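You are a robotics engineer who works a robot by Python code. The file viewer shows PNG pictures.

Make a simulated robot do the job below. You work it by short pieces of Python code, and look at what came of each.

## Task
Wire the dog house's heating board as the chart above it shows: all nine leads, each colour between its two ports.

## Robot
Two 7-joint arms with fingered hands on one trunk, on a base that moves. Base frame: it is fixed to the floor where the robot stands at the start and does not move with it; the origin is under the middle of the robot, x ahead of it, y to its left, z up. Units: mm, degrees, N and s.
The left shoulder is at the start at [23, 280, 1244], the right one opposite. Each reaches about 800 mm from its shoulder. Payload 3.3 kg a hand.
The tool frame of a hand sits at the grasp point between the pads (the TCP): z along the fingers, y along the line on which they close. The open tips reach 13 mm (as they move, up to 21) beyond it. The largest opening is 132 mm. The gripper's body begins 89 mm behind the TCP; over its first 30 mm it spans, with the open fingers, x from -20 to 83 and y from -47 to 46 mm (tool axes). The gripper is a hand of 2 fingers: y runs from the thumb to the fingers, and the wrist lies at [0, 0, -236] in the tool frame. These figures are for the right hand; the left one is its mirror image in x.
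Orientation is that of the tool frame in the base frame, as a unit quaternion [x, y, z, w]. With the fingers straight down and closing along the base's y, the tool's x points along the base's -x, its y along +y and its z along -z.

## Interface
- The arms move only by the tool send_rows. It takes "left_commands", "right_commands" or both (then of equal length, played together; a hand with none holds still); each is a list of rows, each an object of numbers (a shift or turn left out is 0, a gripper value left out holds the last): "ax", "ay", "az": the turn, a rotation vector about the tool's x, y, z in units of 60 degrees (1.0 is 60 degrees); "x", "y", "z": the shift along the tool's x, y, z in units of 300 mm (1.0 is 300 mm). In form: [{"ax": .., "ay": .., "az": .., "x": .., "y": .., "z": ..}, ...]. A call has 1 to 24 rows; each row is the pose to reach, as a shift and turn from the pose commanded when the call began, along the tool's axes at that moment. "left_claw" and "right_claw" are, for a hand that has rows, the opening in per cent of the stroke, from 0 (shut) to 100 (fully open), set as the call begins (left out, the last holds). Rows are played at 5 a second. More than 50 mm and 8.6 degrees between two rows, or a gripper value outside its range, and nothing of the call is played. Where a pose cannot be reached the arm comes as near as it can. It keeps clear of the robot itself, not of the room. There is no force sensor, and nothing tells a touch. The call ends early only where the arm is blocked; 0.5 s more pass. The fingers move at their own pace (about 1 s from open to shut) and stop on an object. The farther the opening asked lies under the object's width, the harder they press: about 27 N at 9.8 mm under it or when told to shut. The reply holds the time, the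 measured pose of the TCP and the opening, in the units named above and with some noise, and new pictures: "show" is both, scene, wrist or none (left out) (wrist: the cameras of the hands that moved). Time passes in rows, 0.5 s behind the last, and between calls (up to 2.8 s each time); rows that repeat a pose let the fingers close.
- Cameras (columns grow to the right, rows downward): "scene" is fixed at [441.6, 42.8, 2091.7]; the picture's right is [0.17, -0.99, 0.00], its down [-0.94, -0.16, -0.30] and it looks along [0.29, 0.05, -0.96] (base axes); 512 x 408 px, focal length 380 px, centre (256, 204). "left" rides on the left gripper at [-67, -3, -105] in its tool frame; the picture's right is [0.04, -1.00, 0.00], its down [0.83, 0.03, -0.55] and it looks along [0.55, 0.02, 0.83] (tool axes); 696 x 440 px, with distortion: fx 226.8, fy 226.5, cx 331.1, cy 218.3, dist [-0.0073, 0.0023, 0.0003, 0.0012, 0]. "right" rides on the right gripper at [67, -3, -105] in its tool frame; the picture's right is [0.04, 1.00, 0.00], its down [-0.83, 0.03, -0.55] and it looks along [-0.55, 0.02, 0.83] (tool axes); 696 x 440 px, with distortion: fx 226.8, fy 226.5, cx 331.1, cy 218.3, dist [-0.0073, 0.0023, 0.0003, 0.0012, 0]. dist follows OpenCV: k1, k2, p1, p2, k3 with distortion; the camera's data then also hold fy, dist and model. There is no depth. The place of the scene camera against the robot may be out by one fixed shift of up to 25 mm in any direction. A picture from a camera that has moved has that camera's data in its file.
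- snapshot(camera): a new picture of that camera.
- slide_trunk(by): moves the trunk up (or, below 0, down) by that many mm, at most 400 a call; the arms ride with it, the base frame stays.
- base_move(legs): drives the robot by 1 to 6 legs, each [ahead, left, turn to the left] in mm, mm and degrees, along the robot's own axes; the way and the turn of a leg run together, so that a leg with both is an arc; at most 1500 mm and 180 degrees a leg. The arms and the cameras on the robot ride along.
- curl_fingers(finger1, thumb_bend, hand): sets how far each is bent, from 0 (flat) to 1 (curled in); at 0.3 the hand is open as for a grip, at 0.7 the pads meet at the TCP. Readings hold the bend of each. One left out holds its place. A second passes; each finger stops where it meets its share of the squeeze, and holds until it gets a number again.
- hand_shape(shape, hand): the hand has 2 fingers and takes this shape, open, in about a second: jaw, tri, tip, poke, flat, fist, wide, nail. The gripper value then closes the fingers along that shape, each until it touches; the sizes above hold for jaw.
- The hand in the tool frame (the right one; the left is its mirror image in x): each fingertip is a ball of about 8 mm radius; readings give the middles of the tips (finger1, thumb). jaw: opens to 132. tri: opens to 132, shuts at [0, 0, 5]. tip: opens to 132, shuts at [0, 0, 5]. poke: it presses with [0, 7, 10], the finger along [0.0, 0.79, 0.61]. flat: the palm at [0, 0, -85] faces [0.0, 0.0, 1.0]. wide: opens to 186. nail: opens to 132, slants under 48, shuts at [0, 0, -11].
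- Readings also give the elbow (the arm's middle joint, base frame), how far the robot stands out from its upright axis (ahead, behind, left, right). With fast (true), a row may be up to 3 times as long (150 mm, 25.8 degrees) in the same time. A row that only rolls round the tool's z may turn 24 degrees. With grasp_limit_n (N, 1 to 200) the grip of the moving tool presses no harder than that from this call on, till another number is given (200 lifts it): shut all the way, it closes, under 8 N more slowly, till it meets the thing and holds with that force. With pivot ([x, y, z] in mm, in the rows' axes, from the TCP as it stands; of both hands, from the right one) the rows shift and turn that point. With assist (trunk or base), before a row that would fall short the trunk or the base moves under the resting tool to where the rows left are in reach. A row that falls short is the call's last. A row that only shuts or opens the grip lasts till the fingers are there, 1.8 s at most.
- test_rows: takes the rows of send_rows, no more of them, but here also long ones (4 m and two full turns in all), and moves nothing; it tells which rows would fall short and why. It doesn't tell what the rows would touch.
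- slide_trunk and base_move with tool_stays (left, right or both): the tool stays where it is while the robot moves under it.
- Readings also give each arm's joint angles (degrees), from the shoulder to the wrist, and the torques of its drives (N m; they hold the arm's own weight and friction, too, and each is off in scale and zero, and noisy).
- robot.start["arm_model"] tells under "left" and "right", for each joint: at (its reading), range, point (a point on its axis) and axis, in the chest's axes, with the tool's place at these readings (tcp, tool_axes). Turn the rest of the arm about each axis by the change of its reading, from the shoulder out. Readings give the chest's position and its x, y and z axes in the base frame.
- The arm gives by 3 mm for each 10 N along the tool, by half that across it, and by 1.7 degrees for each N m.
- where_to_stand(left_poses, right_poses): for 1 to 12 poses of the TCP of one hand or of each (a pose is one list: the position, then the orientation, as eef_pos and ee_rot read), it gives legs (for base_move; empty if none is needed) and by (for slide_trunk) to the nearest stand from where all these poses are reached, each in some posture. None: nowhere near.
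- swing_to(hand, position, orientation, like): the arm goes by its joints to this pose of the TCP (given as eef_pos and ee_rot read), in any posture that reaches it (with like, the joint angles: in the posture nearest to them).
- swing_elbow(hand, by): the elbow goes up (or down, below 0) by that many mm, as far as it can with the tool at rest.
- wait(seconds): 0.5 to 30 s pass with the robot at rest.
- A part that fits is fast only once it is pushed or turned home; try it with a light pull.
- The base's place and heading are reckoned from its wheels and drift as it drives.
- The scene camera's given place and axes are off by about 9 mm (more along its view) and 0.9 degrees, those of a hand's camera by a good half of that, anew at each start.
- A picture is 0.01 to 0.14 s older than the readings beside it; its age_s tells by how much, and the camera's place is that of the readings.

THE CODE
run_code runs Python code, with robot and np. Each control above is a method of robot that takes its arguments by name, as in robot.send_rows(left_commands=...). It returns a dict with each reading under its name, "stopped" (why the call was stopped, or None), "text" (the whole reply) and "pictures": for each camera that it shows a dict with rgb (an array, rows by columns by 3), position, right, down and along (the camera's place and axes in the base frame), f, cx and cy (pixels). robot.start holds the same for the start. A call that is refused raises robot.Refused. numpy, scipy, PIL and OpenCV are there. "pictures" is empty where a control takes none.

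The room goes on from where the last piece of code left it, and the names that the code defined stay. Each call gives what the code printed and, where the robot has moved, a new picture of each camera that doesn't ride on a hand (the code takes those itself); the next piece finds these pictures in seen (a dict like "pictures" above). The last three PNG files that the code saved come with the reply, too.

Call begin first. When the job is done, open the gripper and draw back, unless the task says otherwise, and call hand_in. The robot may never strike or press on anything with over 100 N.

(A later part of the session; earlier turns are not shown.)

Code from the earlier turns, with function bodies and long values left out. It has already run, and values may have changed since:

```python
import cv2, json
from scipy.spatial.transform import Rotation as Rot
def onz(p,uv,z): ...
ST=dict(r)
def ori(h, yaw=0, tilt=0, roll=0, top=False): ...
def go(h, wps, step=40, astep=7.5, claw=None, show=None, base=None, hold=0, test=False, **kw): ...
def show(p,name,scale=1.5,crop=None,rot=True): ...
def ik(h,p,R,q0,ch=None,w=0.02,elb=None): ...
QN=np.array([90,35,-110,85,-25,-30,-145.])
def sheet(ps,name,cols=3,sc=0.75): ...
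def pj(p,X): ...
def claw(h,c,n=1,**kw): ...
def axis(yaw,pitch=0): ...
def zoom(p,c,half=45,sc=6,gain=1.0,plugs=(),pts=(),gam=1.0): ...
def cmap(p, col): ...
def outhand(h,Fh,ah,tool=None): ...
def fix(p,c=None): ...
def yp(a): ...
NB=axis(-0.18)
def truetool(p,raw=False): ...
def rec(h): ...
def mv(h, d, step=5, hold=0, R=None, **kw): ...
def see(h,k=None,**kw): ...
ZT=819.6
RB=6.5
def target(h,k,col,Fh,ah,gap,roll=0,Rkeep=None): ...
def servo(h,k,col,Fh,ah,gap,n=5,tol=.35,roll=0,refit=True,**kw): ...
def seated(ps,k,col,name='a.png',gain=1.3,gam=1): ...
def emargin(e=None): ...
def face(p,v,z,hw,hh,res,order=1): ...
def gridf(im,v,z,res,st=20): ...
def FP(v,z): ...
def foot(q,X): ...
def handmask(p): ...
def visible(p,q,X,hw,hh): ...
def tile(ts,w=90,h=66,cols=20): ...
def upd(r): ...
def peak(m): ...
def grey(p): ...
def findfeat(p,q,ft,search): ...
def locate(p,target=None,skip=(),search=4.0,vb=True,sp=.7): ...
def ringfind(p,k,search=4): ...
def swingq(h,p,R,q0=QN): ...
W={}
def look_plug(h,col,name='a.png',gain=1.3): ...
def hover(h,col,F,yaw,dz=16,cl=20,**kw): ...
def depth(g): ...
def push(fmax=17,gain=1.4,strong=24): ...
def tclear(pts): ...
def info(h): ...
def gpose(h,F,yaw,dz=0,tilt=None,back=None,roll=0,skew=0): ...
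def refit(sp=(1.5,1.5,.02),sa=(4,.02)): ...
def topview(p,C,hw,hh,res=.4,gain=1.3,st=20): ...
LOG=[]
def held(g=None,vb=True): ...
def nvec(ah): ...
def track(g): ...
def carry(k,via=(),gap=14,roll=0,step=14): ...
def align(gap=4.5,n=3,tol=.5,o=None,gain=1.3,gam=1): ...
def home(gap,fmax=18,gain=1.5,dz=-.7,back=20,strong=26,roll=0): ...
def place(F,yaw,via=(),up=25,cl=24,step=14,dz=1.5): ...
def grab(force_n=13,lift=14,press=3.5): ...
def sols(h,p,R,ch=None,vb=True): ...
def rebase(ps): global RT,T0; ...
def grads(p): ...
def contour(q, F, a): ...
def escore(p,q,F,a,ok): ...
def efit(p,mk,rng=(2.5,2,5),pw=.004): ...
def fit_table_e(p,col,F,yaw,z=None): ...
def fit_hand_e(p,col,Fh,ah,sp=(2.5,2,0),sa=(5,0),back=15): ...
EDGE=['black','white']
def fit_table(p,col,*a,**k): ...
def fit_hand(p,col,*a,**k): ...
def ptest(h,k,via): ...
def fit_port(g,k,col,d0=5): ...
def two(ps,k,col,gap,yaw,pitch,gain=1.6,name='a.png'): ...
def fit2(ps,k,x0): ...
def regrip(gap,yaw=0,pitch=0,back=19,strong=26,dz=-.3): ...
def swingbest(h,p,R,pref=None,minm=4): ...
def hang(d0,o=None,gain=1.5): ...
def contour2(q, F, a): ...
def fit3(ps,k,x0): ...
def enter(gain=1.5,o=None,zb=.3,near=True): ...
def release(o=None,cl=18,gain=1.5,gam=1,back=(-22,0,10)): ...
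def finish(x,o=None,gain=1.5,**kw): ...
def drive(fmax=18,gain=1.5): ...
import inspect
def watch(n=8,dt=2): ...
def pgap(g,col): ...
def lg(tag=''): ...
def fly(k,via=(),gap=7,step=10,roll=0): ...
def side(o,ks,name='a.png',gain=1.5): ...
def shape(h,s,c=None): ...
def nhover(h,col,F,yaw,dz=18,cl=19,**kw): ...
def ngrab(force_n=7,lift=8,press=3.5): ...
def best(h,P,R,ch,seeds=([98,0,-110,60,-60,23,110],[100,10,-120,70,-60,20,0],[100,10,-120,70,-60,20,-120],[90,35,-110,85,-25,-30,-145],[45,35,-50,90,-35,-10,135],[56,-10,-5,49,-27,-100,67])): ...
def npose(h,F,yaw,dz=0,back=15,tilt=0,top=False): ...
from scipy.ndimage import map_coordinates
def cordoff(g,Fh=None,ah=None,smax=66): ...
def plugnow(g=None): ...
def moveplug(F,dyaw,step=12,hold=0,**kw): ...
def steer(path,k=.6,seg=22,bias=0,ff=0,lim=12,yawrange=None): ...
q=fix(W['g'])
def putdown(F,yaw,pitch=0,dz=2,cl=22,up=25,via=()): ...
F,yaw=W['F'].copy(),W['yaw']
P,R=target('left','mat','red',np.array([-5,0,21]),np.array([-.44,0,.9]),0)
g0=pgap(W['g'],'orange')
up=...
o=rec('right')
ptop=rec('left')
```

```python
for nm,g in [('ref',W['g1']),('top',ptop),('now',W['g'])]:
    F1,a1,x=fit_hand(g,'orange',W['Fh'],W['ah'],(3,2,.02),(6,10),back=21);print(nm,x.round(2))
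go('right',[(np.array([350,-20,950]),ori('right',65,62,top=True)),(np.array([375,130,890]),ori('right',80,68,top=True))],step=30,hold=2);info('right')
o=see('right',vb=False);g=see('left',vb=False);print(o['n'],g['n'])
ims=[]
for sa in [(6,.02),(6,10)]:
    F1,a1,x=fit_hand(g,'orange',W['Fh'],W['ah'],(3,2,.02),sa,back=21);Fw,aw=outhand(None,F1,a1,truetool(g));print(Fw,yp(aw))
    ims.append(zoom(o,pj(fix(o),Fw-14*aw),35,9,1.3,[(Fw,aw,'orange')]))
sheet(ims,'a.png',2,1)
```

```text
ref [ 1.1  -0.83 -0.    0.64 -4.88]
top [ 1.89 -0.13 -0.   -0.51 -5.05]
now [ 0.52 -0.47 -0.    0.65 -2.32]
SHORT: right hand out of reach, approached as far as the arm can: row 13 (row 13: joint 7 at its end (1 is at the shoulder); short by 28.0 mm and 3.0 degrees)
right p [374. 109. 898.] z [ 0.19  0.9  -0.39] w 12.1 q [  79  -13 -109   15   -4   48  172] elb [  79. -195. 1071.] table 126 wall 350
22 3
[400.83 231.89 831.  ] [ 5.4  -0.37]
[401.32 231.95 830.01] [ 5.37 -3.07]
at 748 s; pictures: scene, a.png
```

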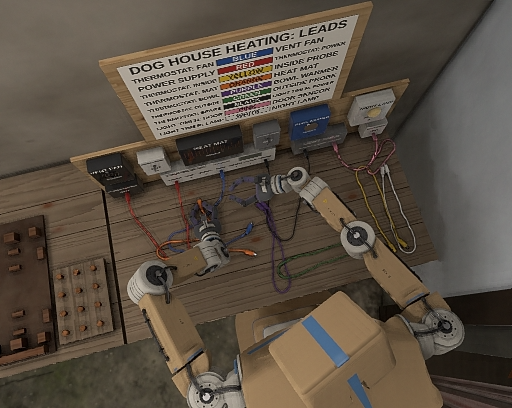

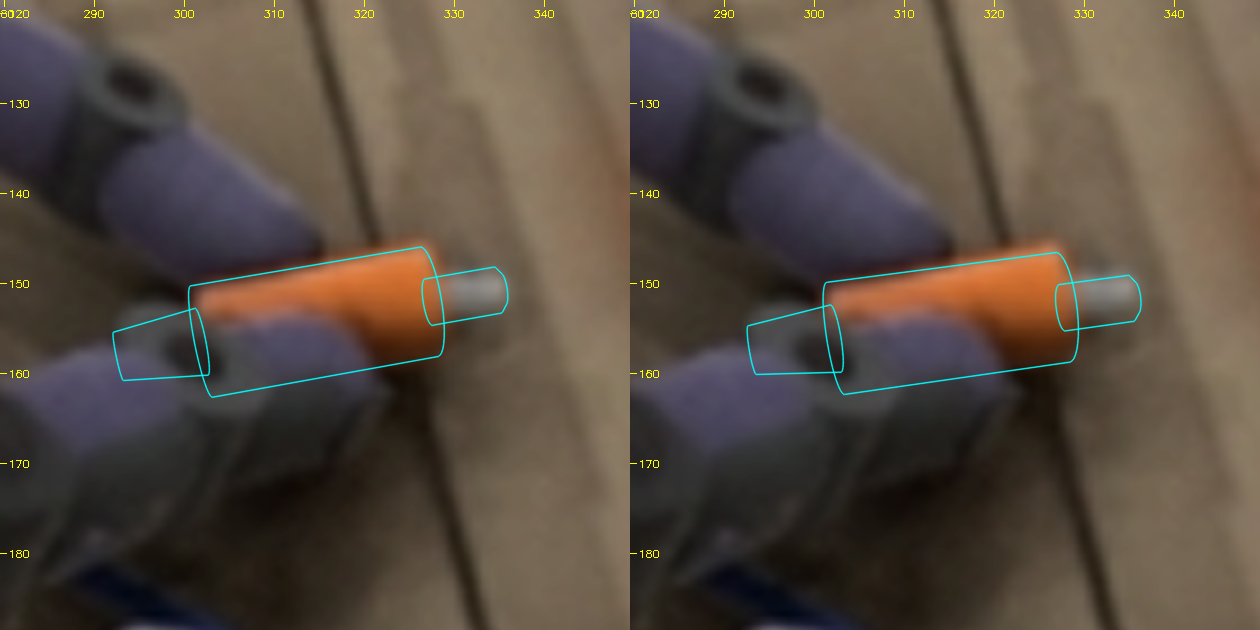

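```python
mv('right',[0,-15,10],step=15)
W['g']=see('left',vb=False);track(W['g'])
fly('tmat')
align(gain=1.2,gap=6,n=1,o='right')
print(pgap(W['g'],'orange'),cordoff(W['g']))
x=enter(1.2,'right');print(x)
```

```text
left p [437. 237. 871.] z [ 0.9  -0.   -0.43] w 5.8 q [  96   29 -131   91   -9  -51 -137] elb [  93.  399. 1155.] table 109 
 arrived [0.   0.02 1.26] gap px 14.6
 servo [-8.17  2.73  2.72] [1.15 0.36] 18 0
 servo [-5.74 -1.14 -0.72] [-0.18 -0.19] 15 [-0.01  0.01  0.08]
tip-port [-5.74 -1.14 -0.72] yaw,pitch [-0.18 -0.19]
14.712211608886719 -10.558895522643942
 near [-1.32 -0.41  0.1 ]
 f [ 2.11 -0.16 -0.81] hand [ 0.59  0.42 -1.06] plug [ 0.45  0.2  -0.78] slip -0.1 yaw -0.4 lost 1.2
 f [ 4.32 -0.02 -0.69] hand [2.66 0.57 0.26] plug [1.55 0.08 0.53] slip -1.1 yaw -0.8 lost 3.1
 f [ 6.5   0.02 -1.03] hand [4.27 0.81 0.1 ] plug [ 2.61 -0.04  0.38] slip -1.6 yaw -2.2 lost 4.3
 f [ 8.37 -0.74 -0.8 ] hand [ 5.46 -0.42 -1.25] plug [ 3.92  0.21 -0.96] slip -1.5 yaw 1.0 lost 5.2
hang gap,yaw,pitch [ 5.91  0.72  2.86 -0.01 -0.02] -4.22
[ 5.91  0.72  2.86 -0.01 -0.02]
at 759 s; pictures: scene, c.png, b.png
```

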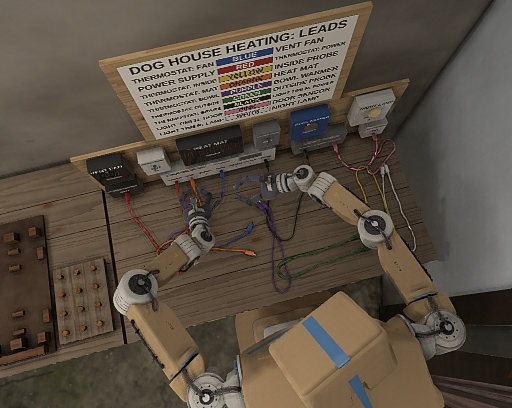

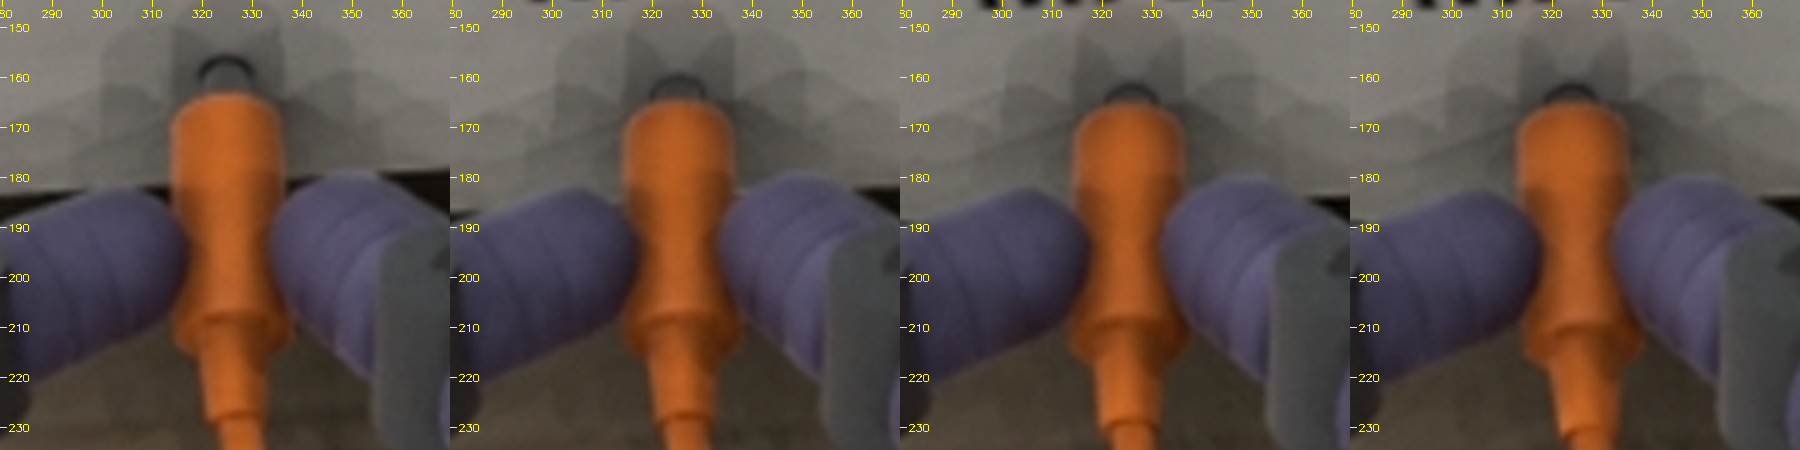

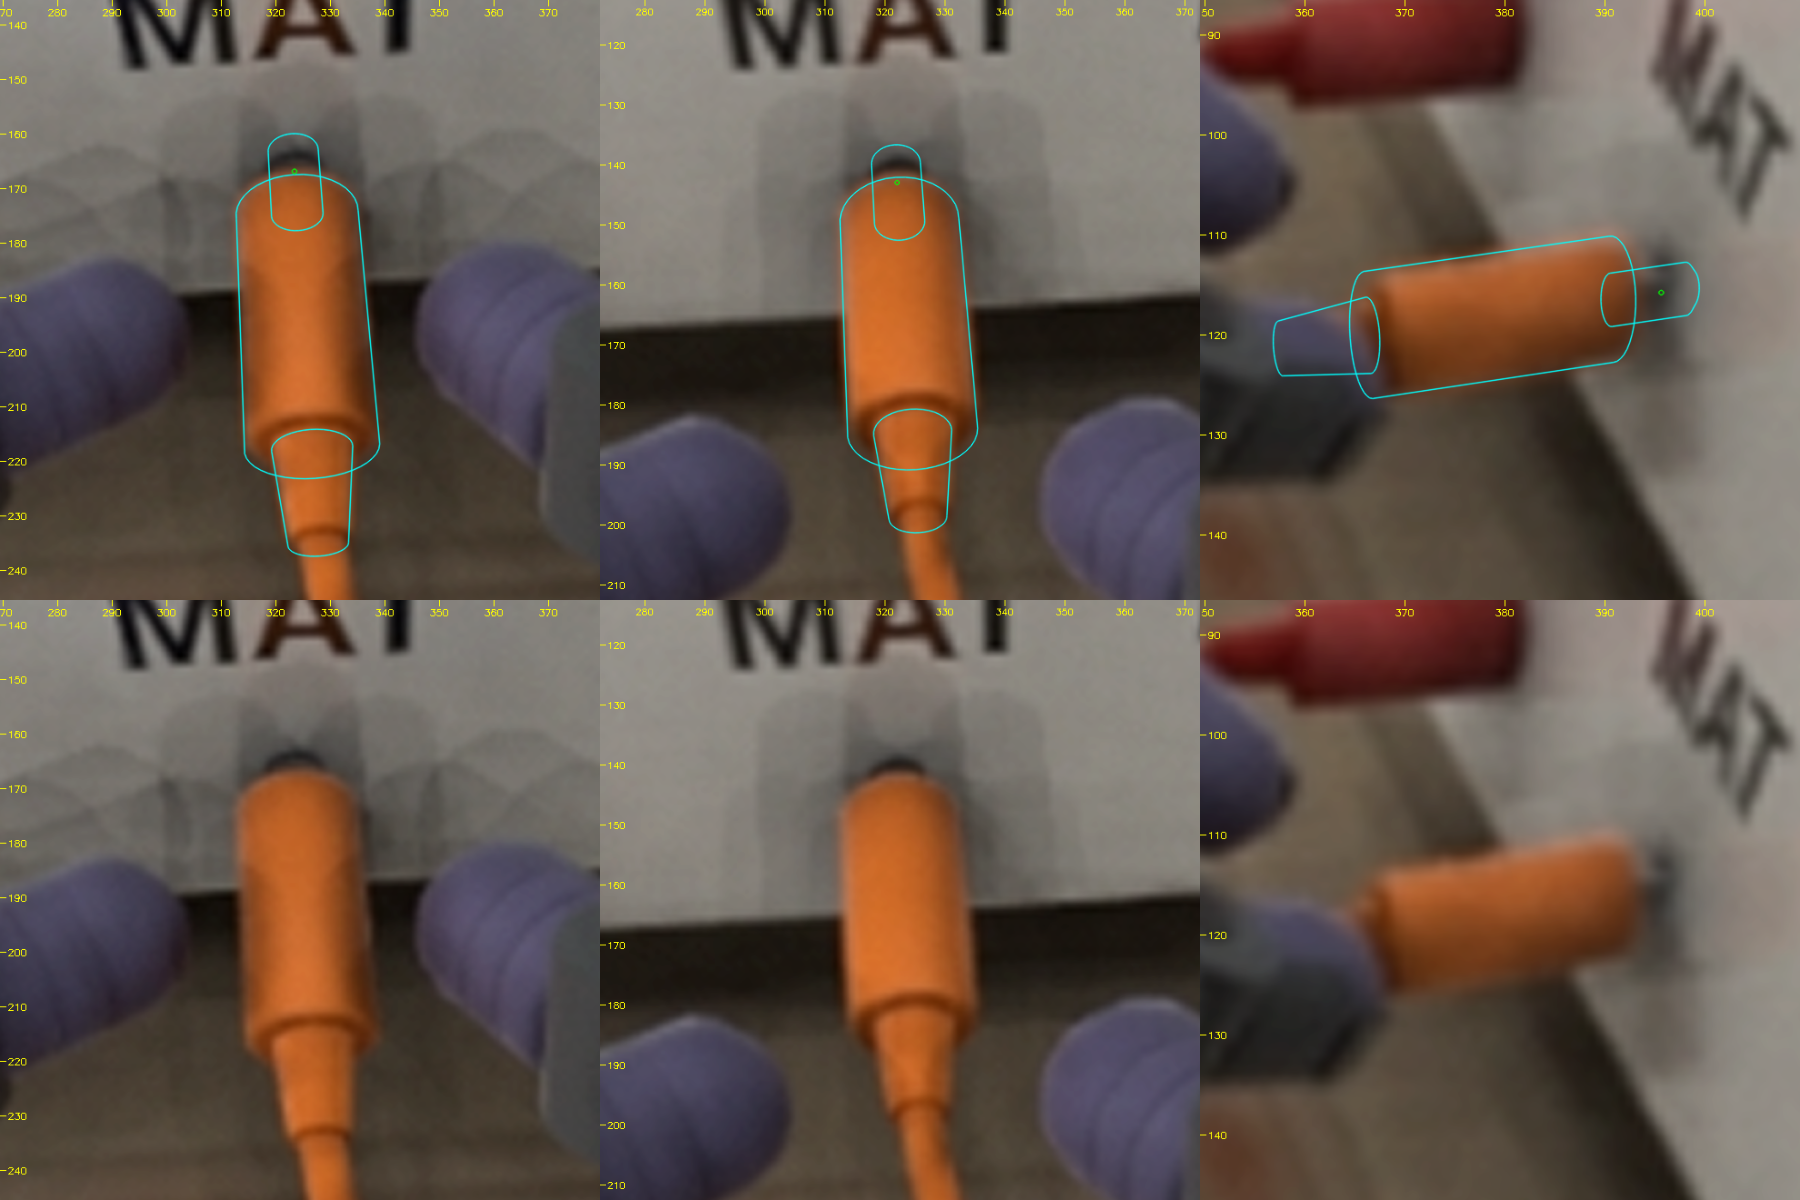

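```python
src=inspect.getsource(drive).replace("gp<1.2 and last-gp<.7","((gp<1.2 and last-gp<.7) or (gp<2.2 and last-gp<.35 and f[0]>22))")
exec(src)
ok=finish(x,'right',1.2,back=20);print(ok);info('left')
```

```text
regrip off [0.85 0.24 0.4 ] 13
closed [-2.73 -0.31  0.34] 10.6
levelled (array([3.53, 0.21, 0.02]), array([-0.04, -0.23])) [-0.16 -0.1   0.18]
 f [ 7.23 -0.52 -0.63] hand [-5.3   0.26 -0.25] plug gap 5.7 slip -0.4
 f [12.24 -0.47 -0.73] hand [-3.97  0.37 -0.05] plug gap 4.9 slip -0.9
 f [10.14 -0.12 -0.08] hand [-0.35  0.24 -0.22] plug gap 1.2 slip -0.9
 f [13.7   0.22 -1.05] hand [ 0.58  0.22 -0.19] plug gap 0.5 slip -1.0
 f [17.92 -0.54 -2.17] hand [ 1.11 -0.22 -0.29] plug gap 0.3 slip -1.4
 f [23.59 -0.21 -1.63] hand [ 1.64 -0.44 -0.25] plug gap 0.3 slip -1.9
unloaded 9.4 [7.82 1.68 0.68]
hang gap,yaw,pitch [ 0.36 -0.43 -1.37  0.06 -0.04] -2.77
True
left p [439. 238. 878.] z [ 0.9   0.   -0.44] w 22.9 q [  96   31 -127   91  -13  -51 -138] elb [  92.  398. 1151.] table 118
at 769 s; pictures: scene, a.png, b.png
```

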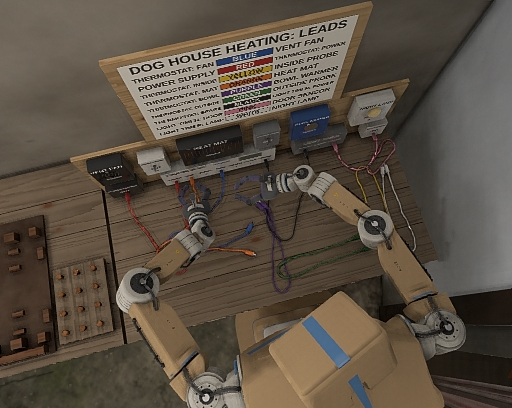

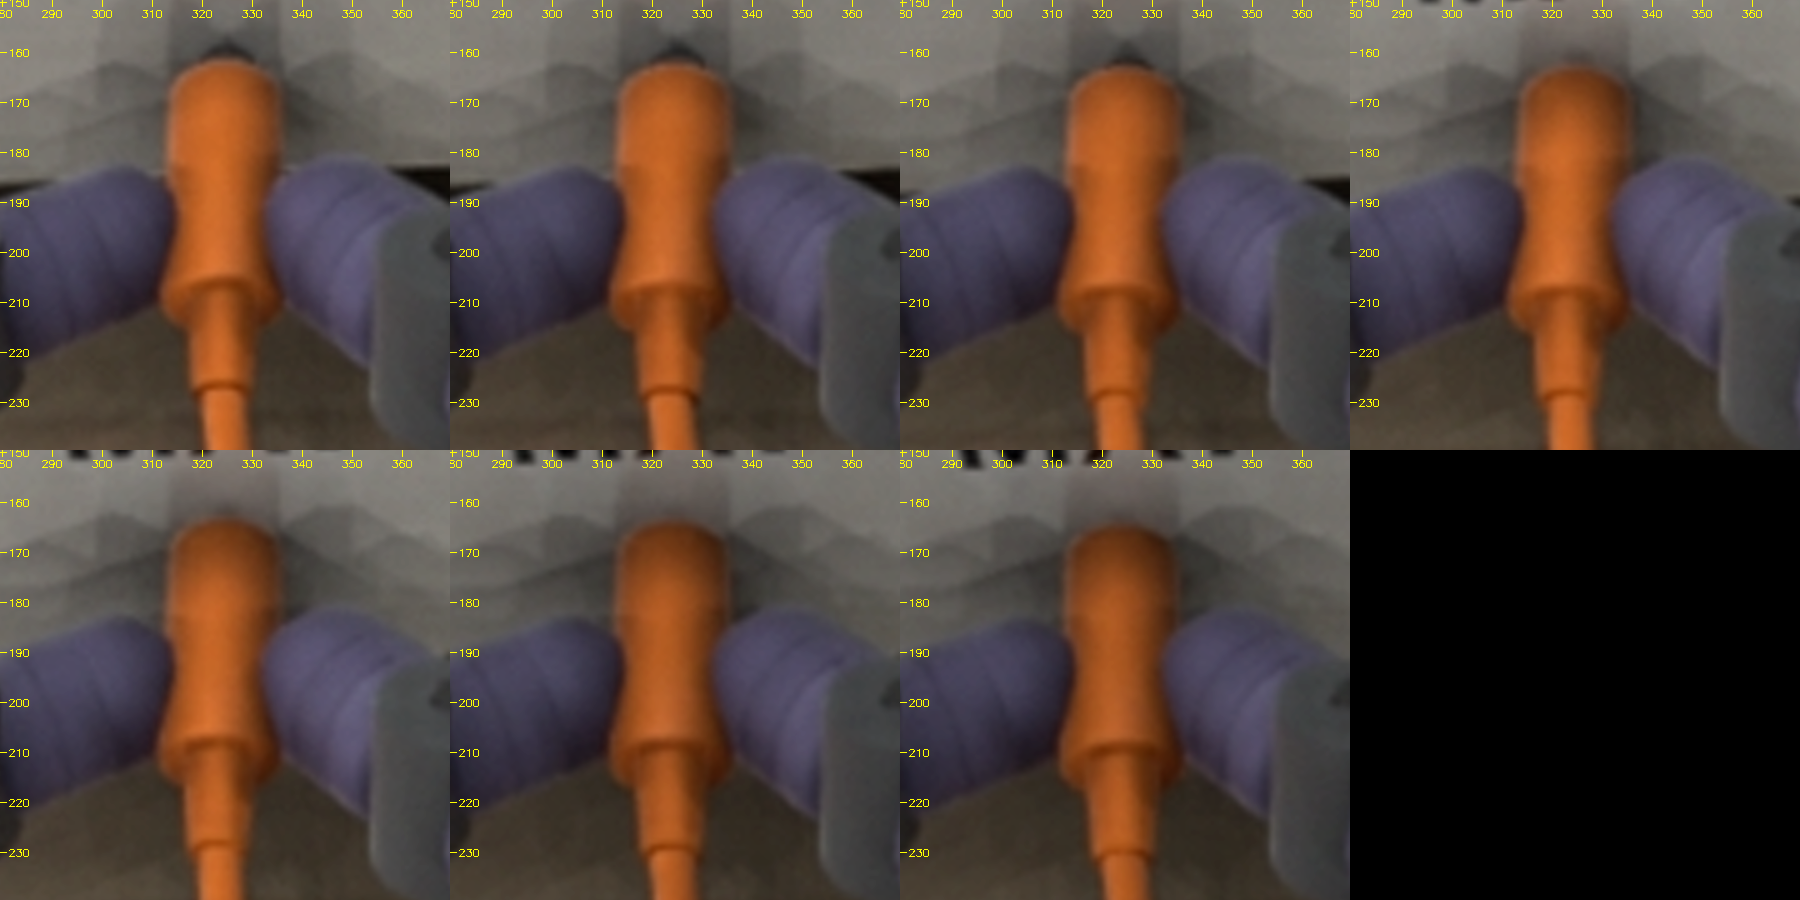

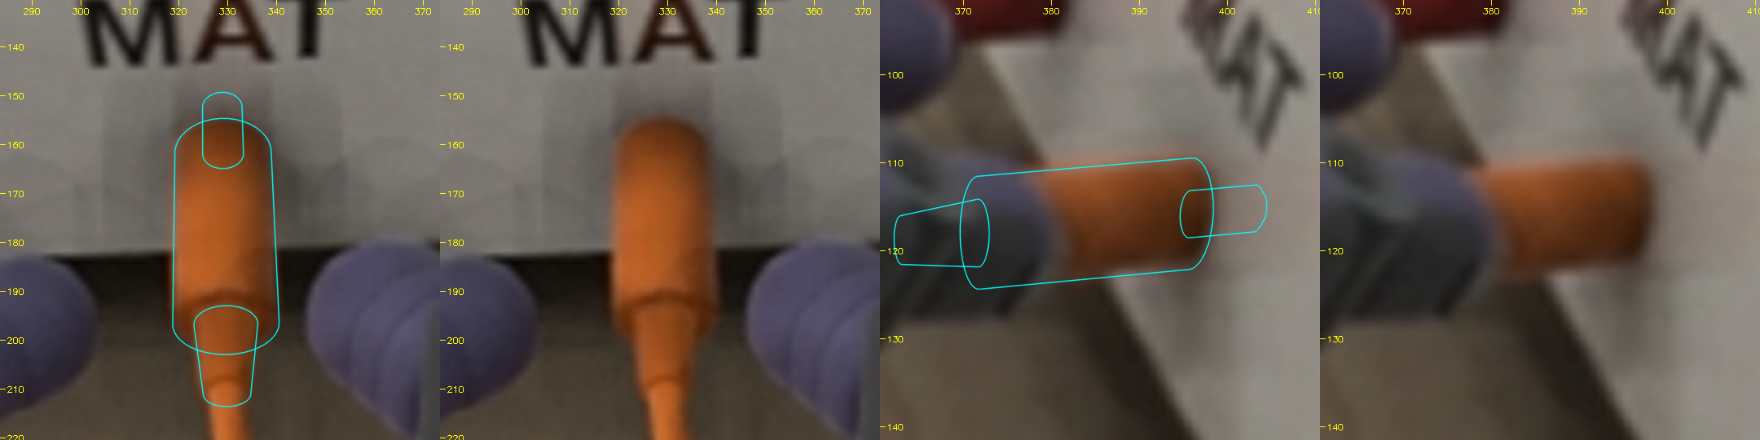

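```python
mv('left',[-35,0,55],step=15)
mv('right',[-20,-70,70],step=25);go('right',(np.array([310,-110,1010]),ori('right',50,55,top=True)),step=30);info('right')
go('left',(np.array([270,270,950]),ori('left',0,35,top=True)),step=25,claw=100,hold=3);info('left')
g=rec('left');show(g,'a.png',2,rot=False)
```

```text
right p [ 315. -111. 1012.] z [ 0.53  0.63 -0.57] w 12.1 q [ 63  25 -26 100 -83 -24 173] elb [  55. -400. 1042.] table 165 wall 136
left p [265. 270. 946.] z [ 0.58 -0.   -0.82] w 130.9 q [ 119   44 -111  125  -72  -20 -100] elb [  36.  460. 1243.] table 275
at 776 s; pictures: scene, a.png
```

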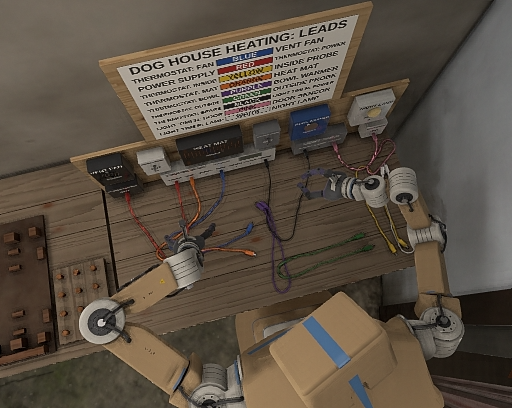

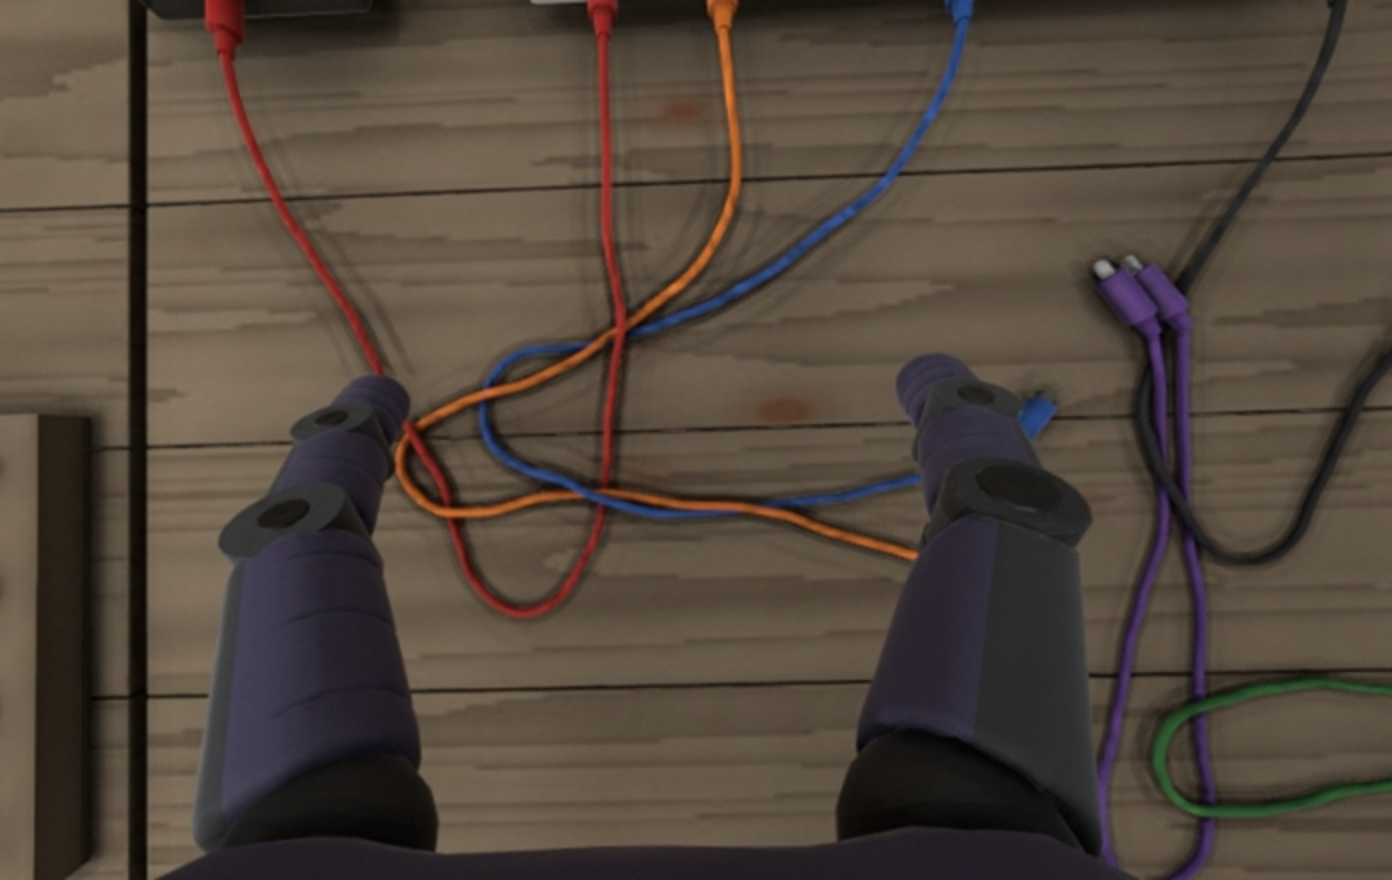

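```python
go('left',(np.array([240,150,950]),ori('left',0,30,top=True)),step=25,hold=3);info('left')
g=rec('left');show(g,'b.png',2,rot=False)
from scipy import ndimage as ndi
def findplugs(g,col,vb=True):
    # plug bodies in a top view: thick parts of the colour mask
    q=fix(g);m=cmap(g,col);us=np.arange(-20,470,1.);vs=np.arange(-500,560,1.);U,V=np.meshgrid(us,vs,indexing='ij')
    X=np.c_[U.ravel(),V.ravel(),np.full(U.size,ZT+RB)];ok=(X-q['position'])@q['along']>30;P=np.full((len(X),2),-9.);P[ok]=pj(q,X[ok])
    M=map_coordinates(m,[P[:,1],P[:,0]],order=1).reshape(U.shape)>.5
    D=ndi.distance_transform_edt(M);L,n=ndi.label(D>4.2);out=[]
    for i in range(1,n+1):
        p=np.c_[U[L==i],V[L==i]]
        if not 25<len(p)<700:continue
        c=p.mean(0);a=np.linalg.svd(p-c,full_matrices=False)[2][0]
        s=lambda d:sum(M[int(c[0]+d*a[0]*t+20),int(c[1]+d*a[1]*t+500)] for t in range(18,32) if 0<=c[0]+d*a[0]*t+20<len(us) and 0<=c[1]+d*a[1]*t+500<len(vs))
        if s(1)>s(-1):a=-a
        F,yaw,e=fit_table(g,col,np.r_[c+14*a,ZT+RB],np.degrees(np.arctan2(a[1],a[0])));out.append((F,yaw))
        if vb:print(col,F.round(1),round(yaw,1),'res %.2f'%e,len(p))
    return out
findplugs(g,'orange');findplugs(g,'blue');
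```

```text
left p [243. 152. 951.] z [ 0.5   0.   -0.87] w 130.9 q [ 124   18 -112  119  -71   -8  -79] elb [  78.  336. 1291.] table 291 
orange [166.8  92.4 826.1] -124.1 res 0.15 164
orange [224.  356.8 826.1] -95.9 res 0.06 26
blue [269.   72.6 826.1] -41.1 res 0.11 118
at 779 s; pictures: scene, b.png
```

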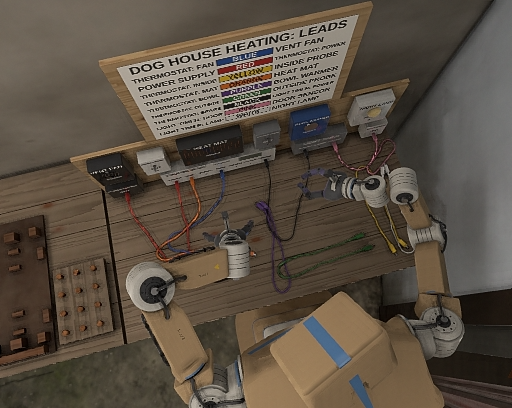

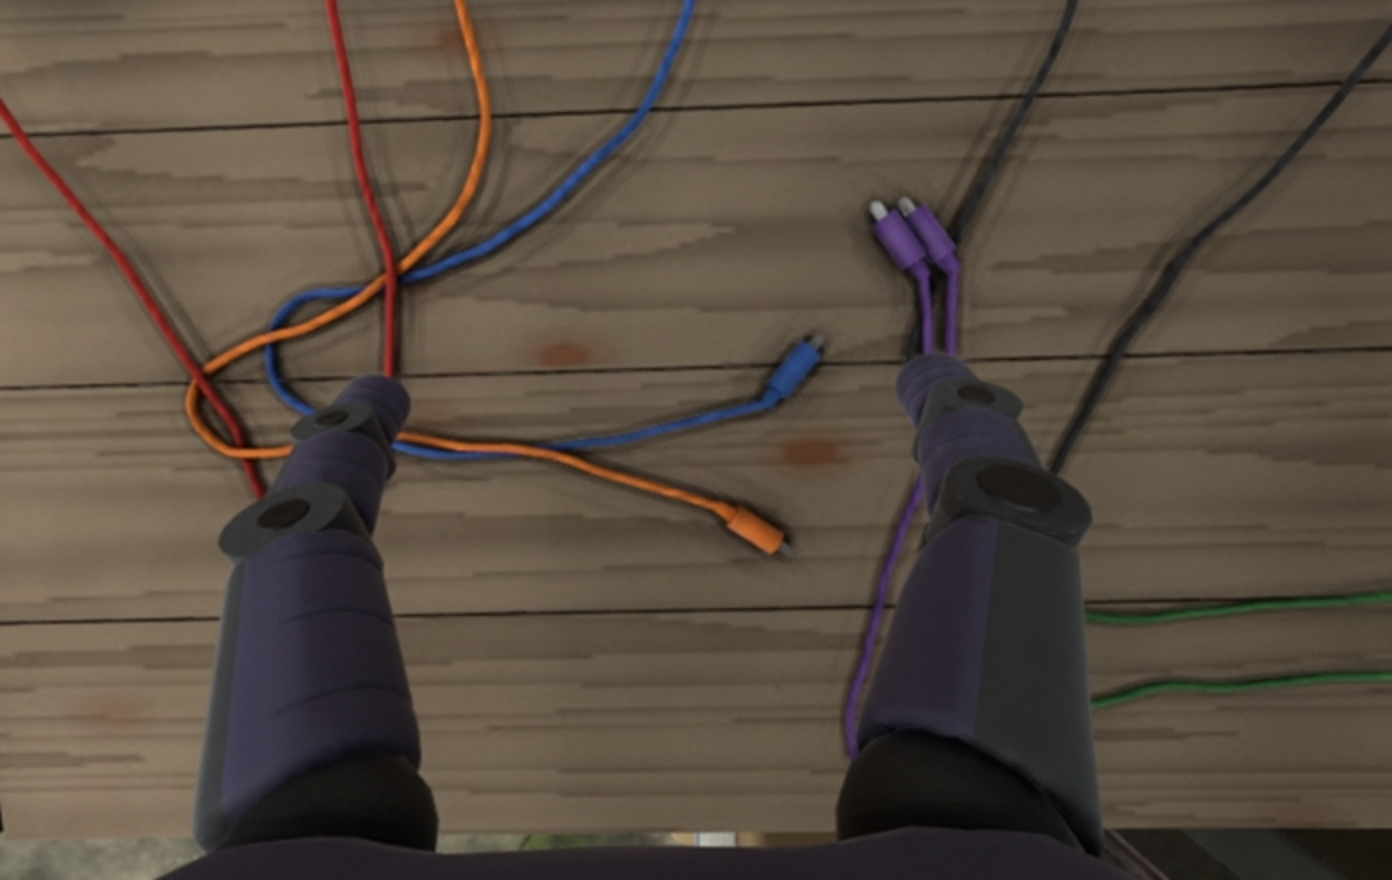

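```python
F,yaw=np.array([166.8,92.4,826.1]),-124.1
shape('left','nail',19)
swingq('left',*npose('left',F,yaw,80),[104,11,-115,102,-66,7,-35])
nhover('left','orange',F,yaw)
ngrab(7,12);print(cordoff(W['g']))
steer([(175,95,45),(240,88,60),(300,110,55),(335,135,25)],ff=3)
show(W['g'],'b.png',1.5,rot=False)
```

```text
plan [ 119.    8. -116.   98.  -64.   23.  -33.] 0.0 [  92.  285. 1269.] 20
left p [175. 104. 898.] z [ 0.  0. -1.] w 24.4 q [ 118    8 -114  100  -66   22  -32] elb [  92.  286. 1267.] table 268 
left p [176. 105. 838.] z [-0.01  0.   -1.  ] w 24.4 q [ 110    7 -118   97  -62   15  -33] elb [ 107.  281. 1228.] table 209 
plug [164.46  90.9  826.1 ] -125.3 res 0.13 n 0
touch 2 [ 0.72 -0.64 -4.16] ball height 8.8 n 0
held [13.25 -1.7  -9.64] [ 1.   -0.07  0.  ] w 9.2 ball 8.06 res 0.14 [-0.05 -0.03 -1.03]
  held t=790 w=7.6 [-0.41  0.28 -0.06] [[0.0, 10.7, -11.4], [0.2, -13.3, -12.0]]
-3.29390727473483
[171.  93. 854.] yaw -117 cord 0 w 7.6 [ 0.2 -0.   0.3]
[175.  96. 873.] yaw -114 cord 2 w 7.9 [ 0.3 -0.1  0.1]
[190.  92. 875.] yaw -112 cord 0 w 7.9 [ 0.1 -0.   0. ]
[210.  92. 880.] yaw -109 cord -1 w 8.0 [-0.  -0.1 -0. ]
[222.  90. 880.] yaw -106 cord -1 w 8.0 [-0.2 -0.   0.2]
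[239.  90. 887.] yaw -102 cord -2 w 8.0 [0.3 0.1 0.3]
[262.  94. 885.] yaw -97 cord -2 w 8.0 [-0.1 -0.  -0.2]
[280. 103. 882.] yaw -94 cord -2 w 8.0 [0.2 0.1 0.7]
[300. 110. 881.] yaw -90 cord -3 w 8.0 [-0.1 -0.2 -0.5]
[312. 118. 870.] yaw -85 cord -1 w 8.0 [0.  0.  0.1]
[323. 127. 862.] yaw -82 cord -2 w 7.7 [-0.2  0.   0.1]
[335. 136. 853.] yaw -78 cord -3 w 7.7 [-0.1  0.   0.1]
left p [332. 149. 842.] z [ 0. -0. -1.] w 7.7 q [ 100  -11 -142   30  -63   49  -29] elb [ 106.  200. 1163.] table 215
at 804 s; pictures: scene, a.png, b.png
```

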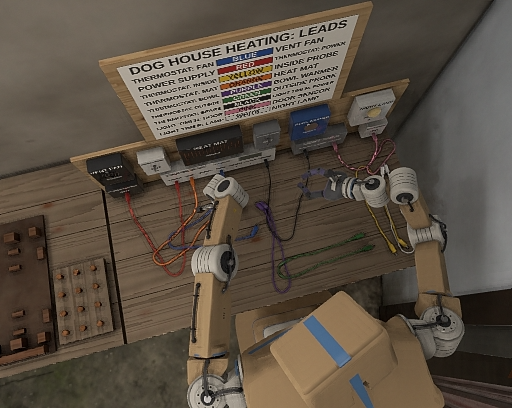

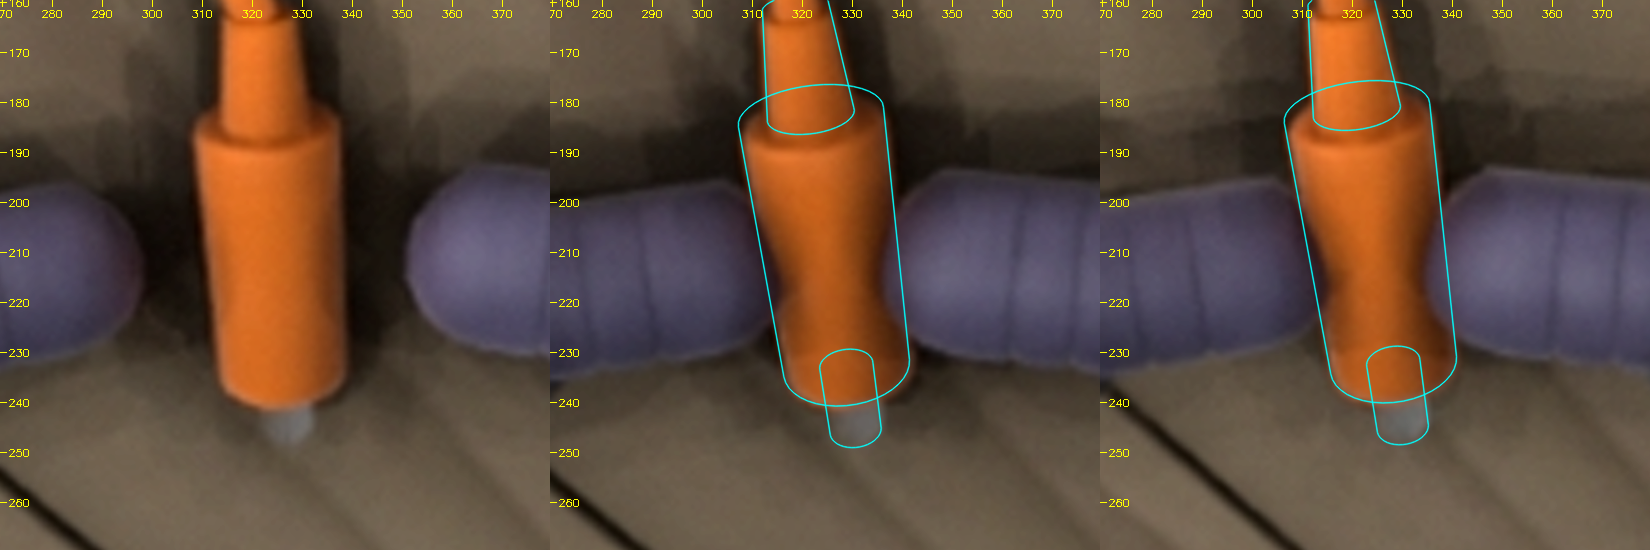

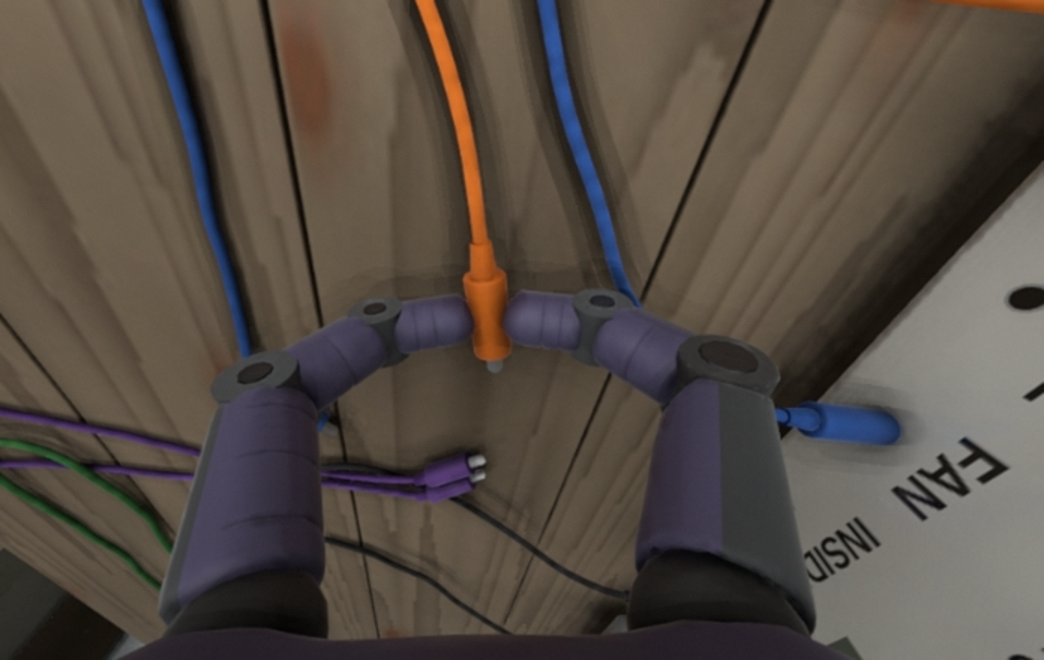

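```python
putdown((325,130),-74,dz=1.5,up=50)
def simpath(h,path,q0,ch=None,top=False,vb=True):
    q=np.array(q0,float)
    for (u,v,dz,yw) in path:
        q,e,pts,m=ik(h,*npose(h,(u,v),yw,dz,top=top),q,ch,w=.05)
        print((u,v,dz,yw),q.round(0),'err %.1f margin %.0f'%(e,m),'elb',pts[3].round(0),'wall %.0f'%emargin(pts[3]) if h=='right' else '')
path=[(269,72,0,-41),(250,75,30,-80),(200,100,50,-110),(120,160,90,-140),(75,260,110,-170),(80,370,110,-200),(150,470,90,-245),(260,510,50,-285),(340,480,20,-320),(350,450,10,-345)]
simpath('left',path,[100,0,-125,60,-62,25,10])
print()
simpath('left',path[::-1],[100,60,-100,70,-60,0,60])
```

```text
left p [320. 141. 817.] z [ 0.  0. -1.] w 7.7 q [  97  -10 -135   31  -66   40  -27] elb [ 108.  203. 1152.] table 190 
  held t=805 w=7.7 [-0.16 -0.16  0.06] [[0.0, 10.7, -11.4], [0.2, -13.3, -12.0]]
(269, 72, 0, -41) [ 101.   -5. -121.   59.  -67.   23.   27.] err 0.0 margin 17 elb [ 112.  219. 1181.] 
(250, 75, 30, -80) [ 108.   -2. -123.   70.  -63.   26.   -5.] err 0.0 margin 21 elb [ 108.  235. 1216.] 
(200, 100, 50, -110) [ 115.    7. -121.   91.  -61.   22.  -25.] err 0.0 margin 23 elb [ 102.  280. 1248.] 
(120, 160, 90, -140) [ 125.   21. -118.  119.  -62.   19.  -43.] err 0.0 margin 22 elb [  73.  353. 1290.] 
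(75, 260, 110, -170) [ 133.   41. -121.  135.  -67.   20.  -79.] err 0.1 margin 9 elb [  18.  447. 1294.] 
(80, 370, 110, -200) [ 141.   60. -131.  130.  -77.   19. -134.] err 0.1 margin 7 elb [ -44.  514. 1264.] 
(150, 470, 90, -245) [ 142.   50. -147.  124.  -69.    6. -172.] err 61.1 margin 0 elb [ -21.  487. 1287.] 
(260, 510, 50, -285) [ 122.   31. -147.  130.  -73.  -27. -172.] err 152.5 margin 0 elb [  67.  406. 1257.] 
(340, 480, 20, -320) [ 109.   18. -147.  133.  -84.  -47. -172.] err 215.1 margin 0 elb [ 105.  346. 1207.] 
(350, 450, 10, -345) [ 113.    5. -147.  144.  -84.  -43. -172.] err 260.1 margin 0 elb [ 108.  282. 1229.] 

(350, 450, 10, -345) [  96.   21. -147.   25.  -60.   50.   34.] err 8.2 margin 0 elb [ 108.  358. 1144.] 
(340, 480, 20, -320) [  97.   23. -147.   24.  -62.   50.   55.] err 9.1 margin 0 elb [ 104.  370. 1149.] 
(260, 510, 50, -285) [ 111.   43. -132.   55.  -73.   28.   88.] err 0.1 margin 11 elb [  53.  455. 1205.] 
(150, 470, 90, -245) [ 132.   62. -132.  101.  -81.   16.  150.] err 0.2 margin 3 elb [ -36.  522. 1236.] 
(80, 370, 110, -200) [ 134.   59. -136.   92.  -84.   37.  172.] err 89.2 margin 0 elb [ -27.  512. 1247.] 
(75, 260, 110, -170) [ 111.   26. -147.   53.  -84.   72.  172.] err 164.9 margin 0 elb [  91.  385. 1215.] 
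(120, 160, 90, -140) [  86.   14. -147.   18.  -84.   92.  172.] err 217.3 margin 0 elb [ 110.  325. 1098.] 
(200, 100, 50, -110) [  80.  -23.  -24.    5.   84. -115.  102.] err 63.6 margin 0 elb [  86.  146. 1117.] 
(250, 75, 30, -80) [  70.  -23.  -34.   22.   84. -115.  141.] err 30.3 margin 0 elb [  74.  143. 1073.] 
(269, 72, 0, -41) [  67.  -23.  -23.   23.   84. -106.  172.] err 24.3 margin 0 elb [  73.  147. 1063.]
at 808 s; pictures: scene
```

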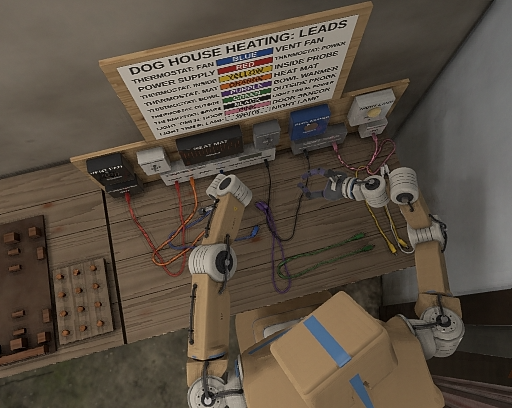

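```python
F,yaw=np.array([269,72.6,826.1]),-41.1
go('left',npose('left',F,yaw,55),step=20)
nhover('left','blue',F,yaw)
ngrab(7,12);print(cordoff(W['g']))
steer([(255,72,35),(200,90,60),(125,140,100),(80,230,120)],ff=-5,lim=15)
show(W['g'],'b.png',1.5,rot=False)
```

```text
left p [258.  81. 836.] z [-0. -0. -1.] w 24.5 q [ 103   -5 -118   61  -69   23   28] elb [ 111.  225. 1195.] table 205 
plug [232.47  80.41 826.1 ] 84.2 res 0.34 n 0
touch 2 [ 1.31 -1.89 -5.88] ball height 19.2 n 0
held [ 37.69 -11.67  -2.2 ] [ 1.   -0.04  0.  ] w 7.2 ball 15.41 res 0.30 [ 5.41 -0.93  2.87]
  held t=820 w=0.0 [-11.62   1.69  -6.21] [[0.5, 8.6, -10.9], [-0.3, -6.3, -10.7]]
nan
GRIP CHANGED [ -1.14  -5.38   0.   -22.64  -0.  ] 0.0
Traceback (most recent call last):
  File "code133", line 6, in <module>
    steer([(255,72,35),(200,90,60),(125,140,100),(80,230,120)],ff=-5,lim=15)
    ~~~~~^^^^^^^^^^^^^^^^^^^^^^^^^^^^^^^^^^^^^^^^^^^^^^^^^^^^^^^^^^^^^^^^^^^
  File "code121", line 18, in steer
    print('GRIP CHANGED',x,ST[h+'_width']);sheet(LOG[-8:],'a.png',4,1.25);raise RuntimeError('grip')
                                                                          ^^^^^^^^^^^^^^^^^^^^^^^^^^
RuntimeError: grip
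at 822 s; pictures: scene, a.png
```

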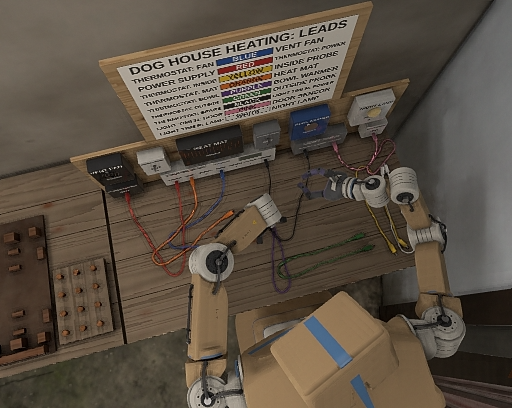

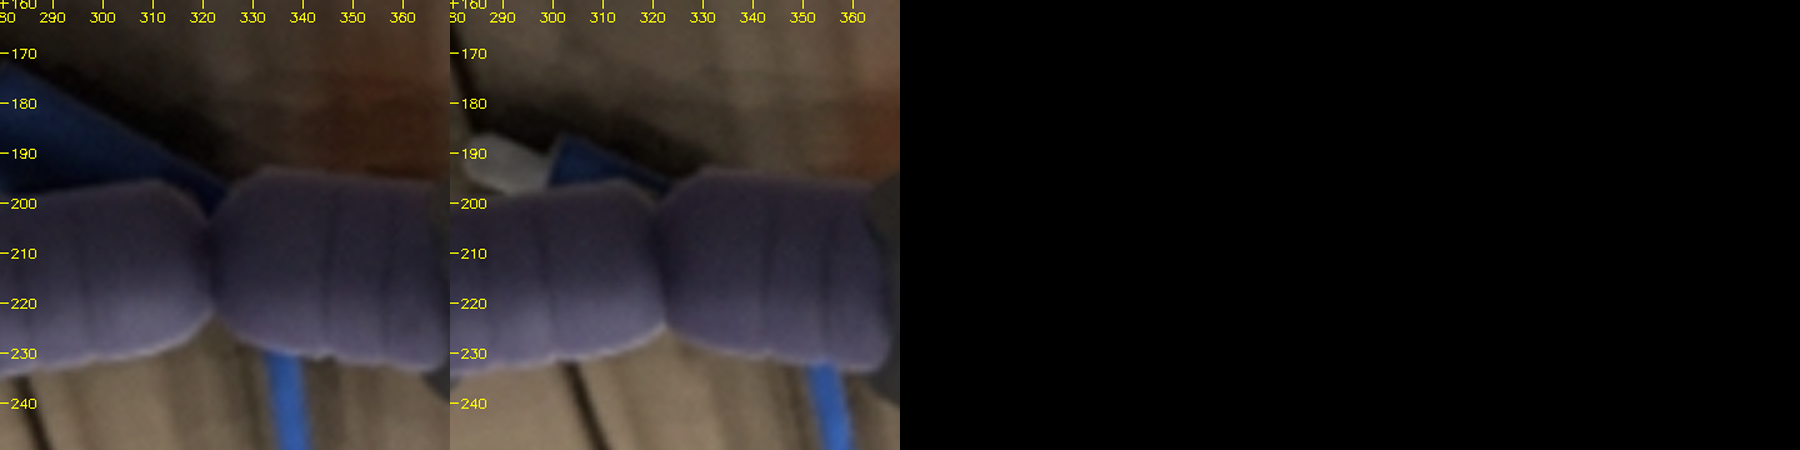

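```python
claw('left',19,2,grasp_limit_n=13)
go('left',npose('left',(262,80),-41,60),step=20,astep=12,hold=2);info('left')
g=rec('left');show(g,'a.png',1.5,rot=False);findplugs(g,'blue')
def look_plug(h,col,name='a.png',gain=1.3):
    g=see(h,vb=False);F,yaw,e=fit_table(g,col,W['F'],W['yaw']);print('plug',F,round(yaw,1),'res %.2f'%e,'n',g['n'])
    bad=abs(yaw-W['yaw'])>22 or np.linalg.norm(F-W['F'])>12 or (col not in EDGE and e>.24)
    if name or bad:sheet([zoom(g,pj(fix(g),F-12*axis(yaw)),55,6,gain,[(F,axis(yaw),col)],g['tips']),cv2.resize(np.clip(g['rgb']*gain,0,255).astype(np.uint8),(1044,660),interpolation=cv2.INTER_CUBIC)[:,192:852]],name or 'a.png',2,1)
    W['g']=g
    if bad:raise RuntimeError('doubtful fit')
    W.update(F=F,yaw=yaw);return g
```

```text
Traceback (most recent call last):
  File "code134", line 3, in <module>
    go('left',npose('left',(262,80),-41,60),step=20,astep=12,hold=2);info('left')
    ~~^^^^^^^^^^^^^^^^^^^^^^^^^^^^^^^^^^^^^^^^^^^^^^^^^^^^^^^^^^^^^^
  File "code7", line 18, in go
    r=upd(robot.send_rows(**a,**kw))
          ~~~~~~~~~~~~~~~^^^^^^^^^^
Refused: row 1 steps farther than a row can; nothing moved
at 824 s; pictures: scene
```

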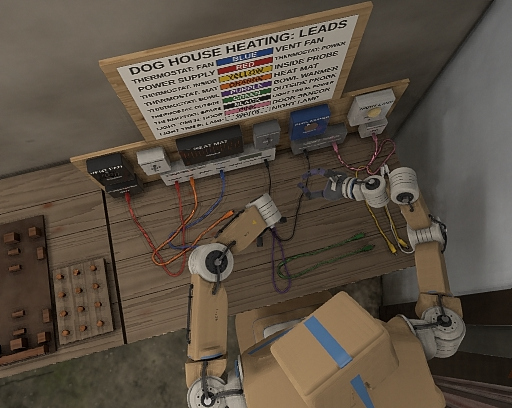

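```python
def look_plug(h,col,name='a.png',gain=1.3):
    g=see(h,vb=False);F,yaw,e=fit_table(g,col,W['F'],W['yaw']);print('plug',F,round(yaw,1),'res %.2f'%e,'n',g['n'])
    bad=abs(yaw-W['yaw'])>22 or np.linalg.norm(F-W['F'])>12 or (col not in EDGE and e>.24)
    if name or bad:sheet([zoom(g,pj(fix(g),F-12*axis(yaw)),55,6,gain,[(F,axis(yaw),col)],g['tips']),cv2.resize(np.clip(g['rgb']*gain,0,255).astype(np.uint8),(1044,660),interpolation=cv2.INTER_CUBIC)[:,192:852]],name or 'a.png',2,1)
    W['g']=g
    if bad:raise RuntimeError('doubtful fit')
    W.update(F=F,yaw=yaw);return g
mv('left',[0,0,40],step=20)
go('left',npose('left',(262,80),-41,60),step=20,hold=2);info('left')
g=rec('left');show(g,'a.png',1.5,rot=False);findplugs(g,'blue')
```

```text
left p [249.  93. 879.] z [-0.    0.01 -1.  ] w 24.3 q [ 116   -4 -131   74  -55   34   40] elb [  97.  229. 1256.] table 248 
blue [255.9  53.1 826.1] -41.9 res 0.11 118
at 828 s; pictures: scene, a.png
```

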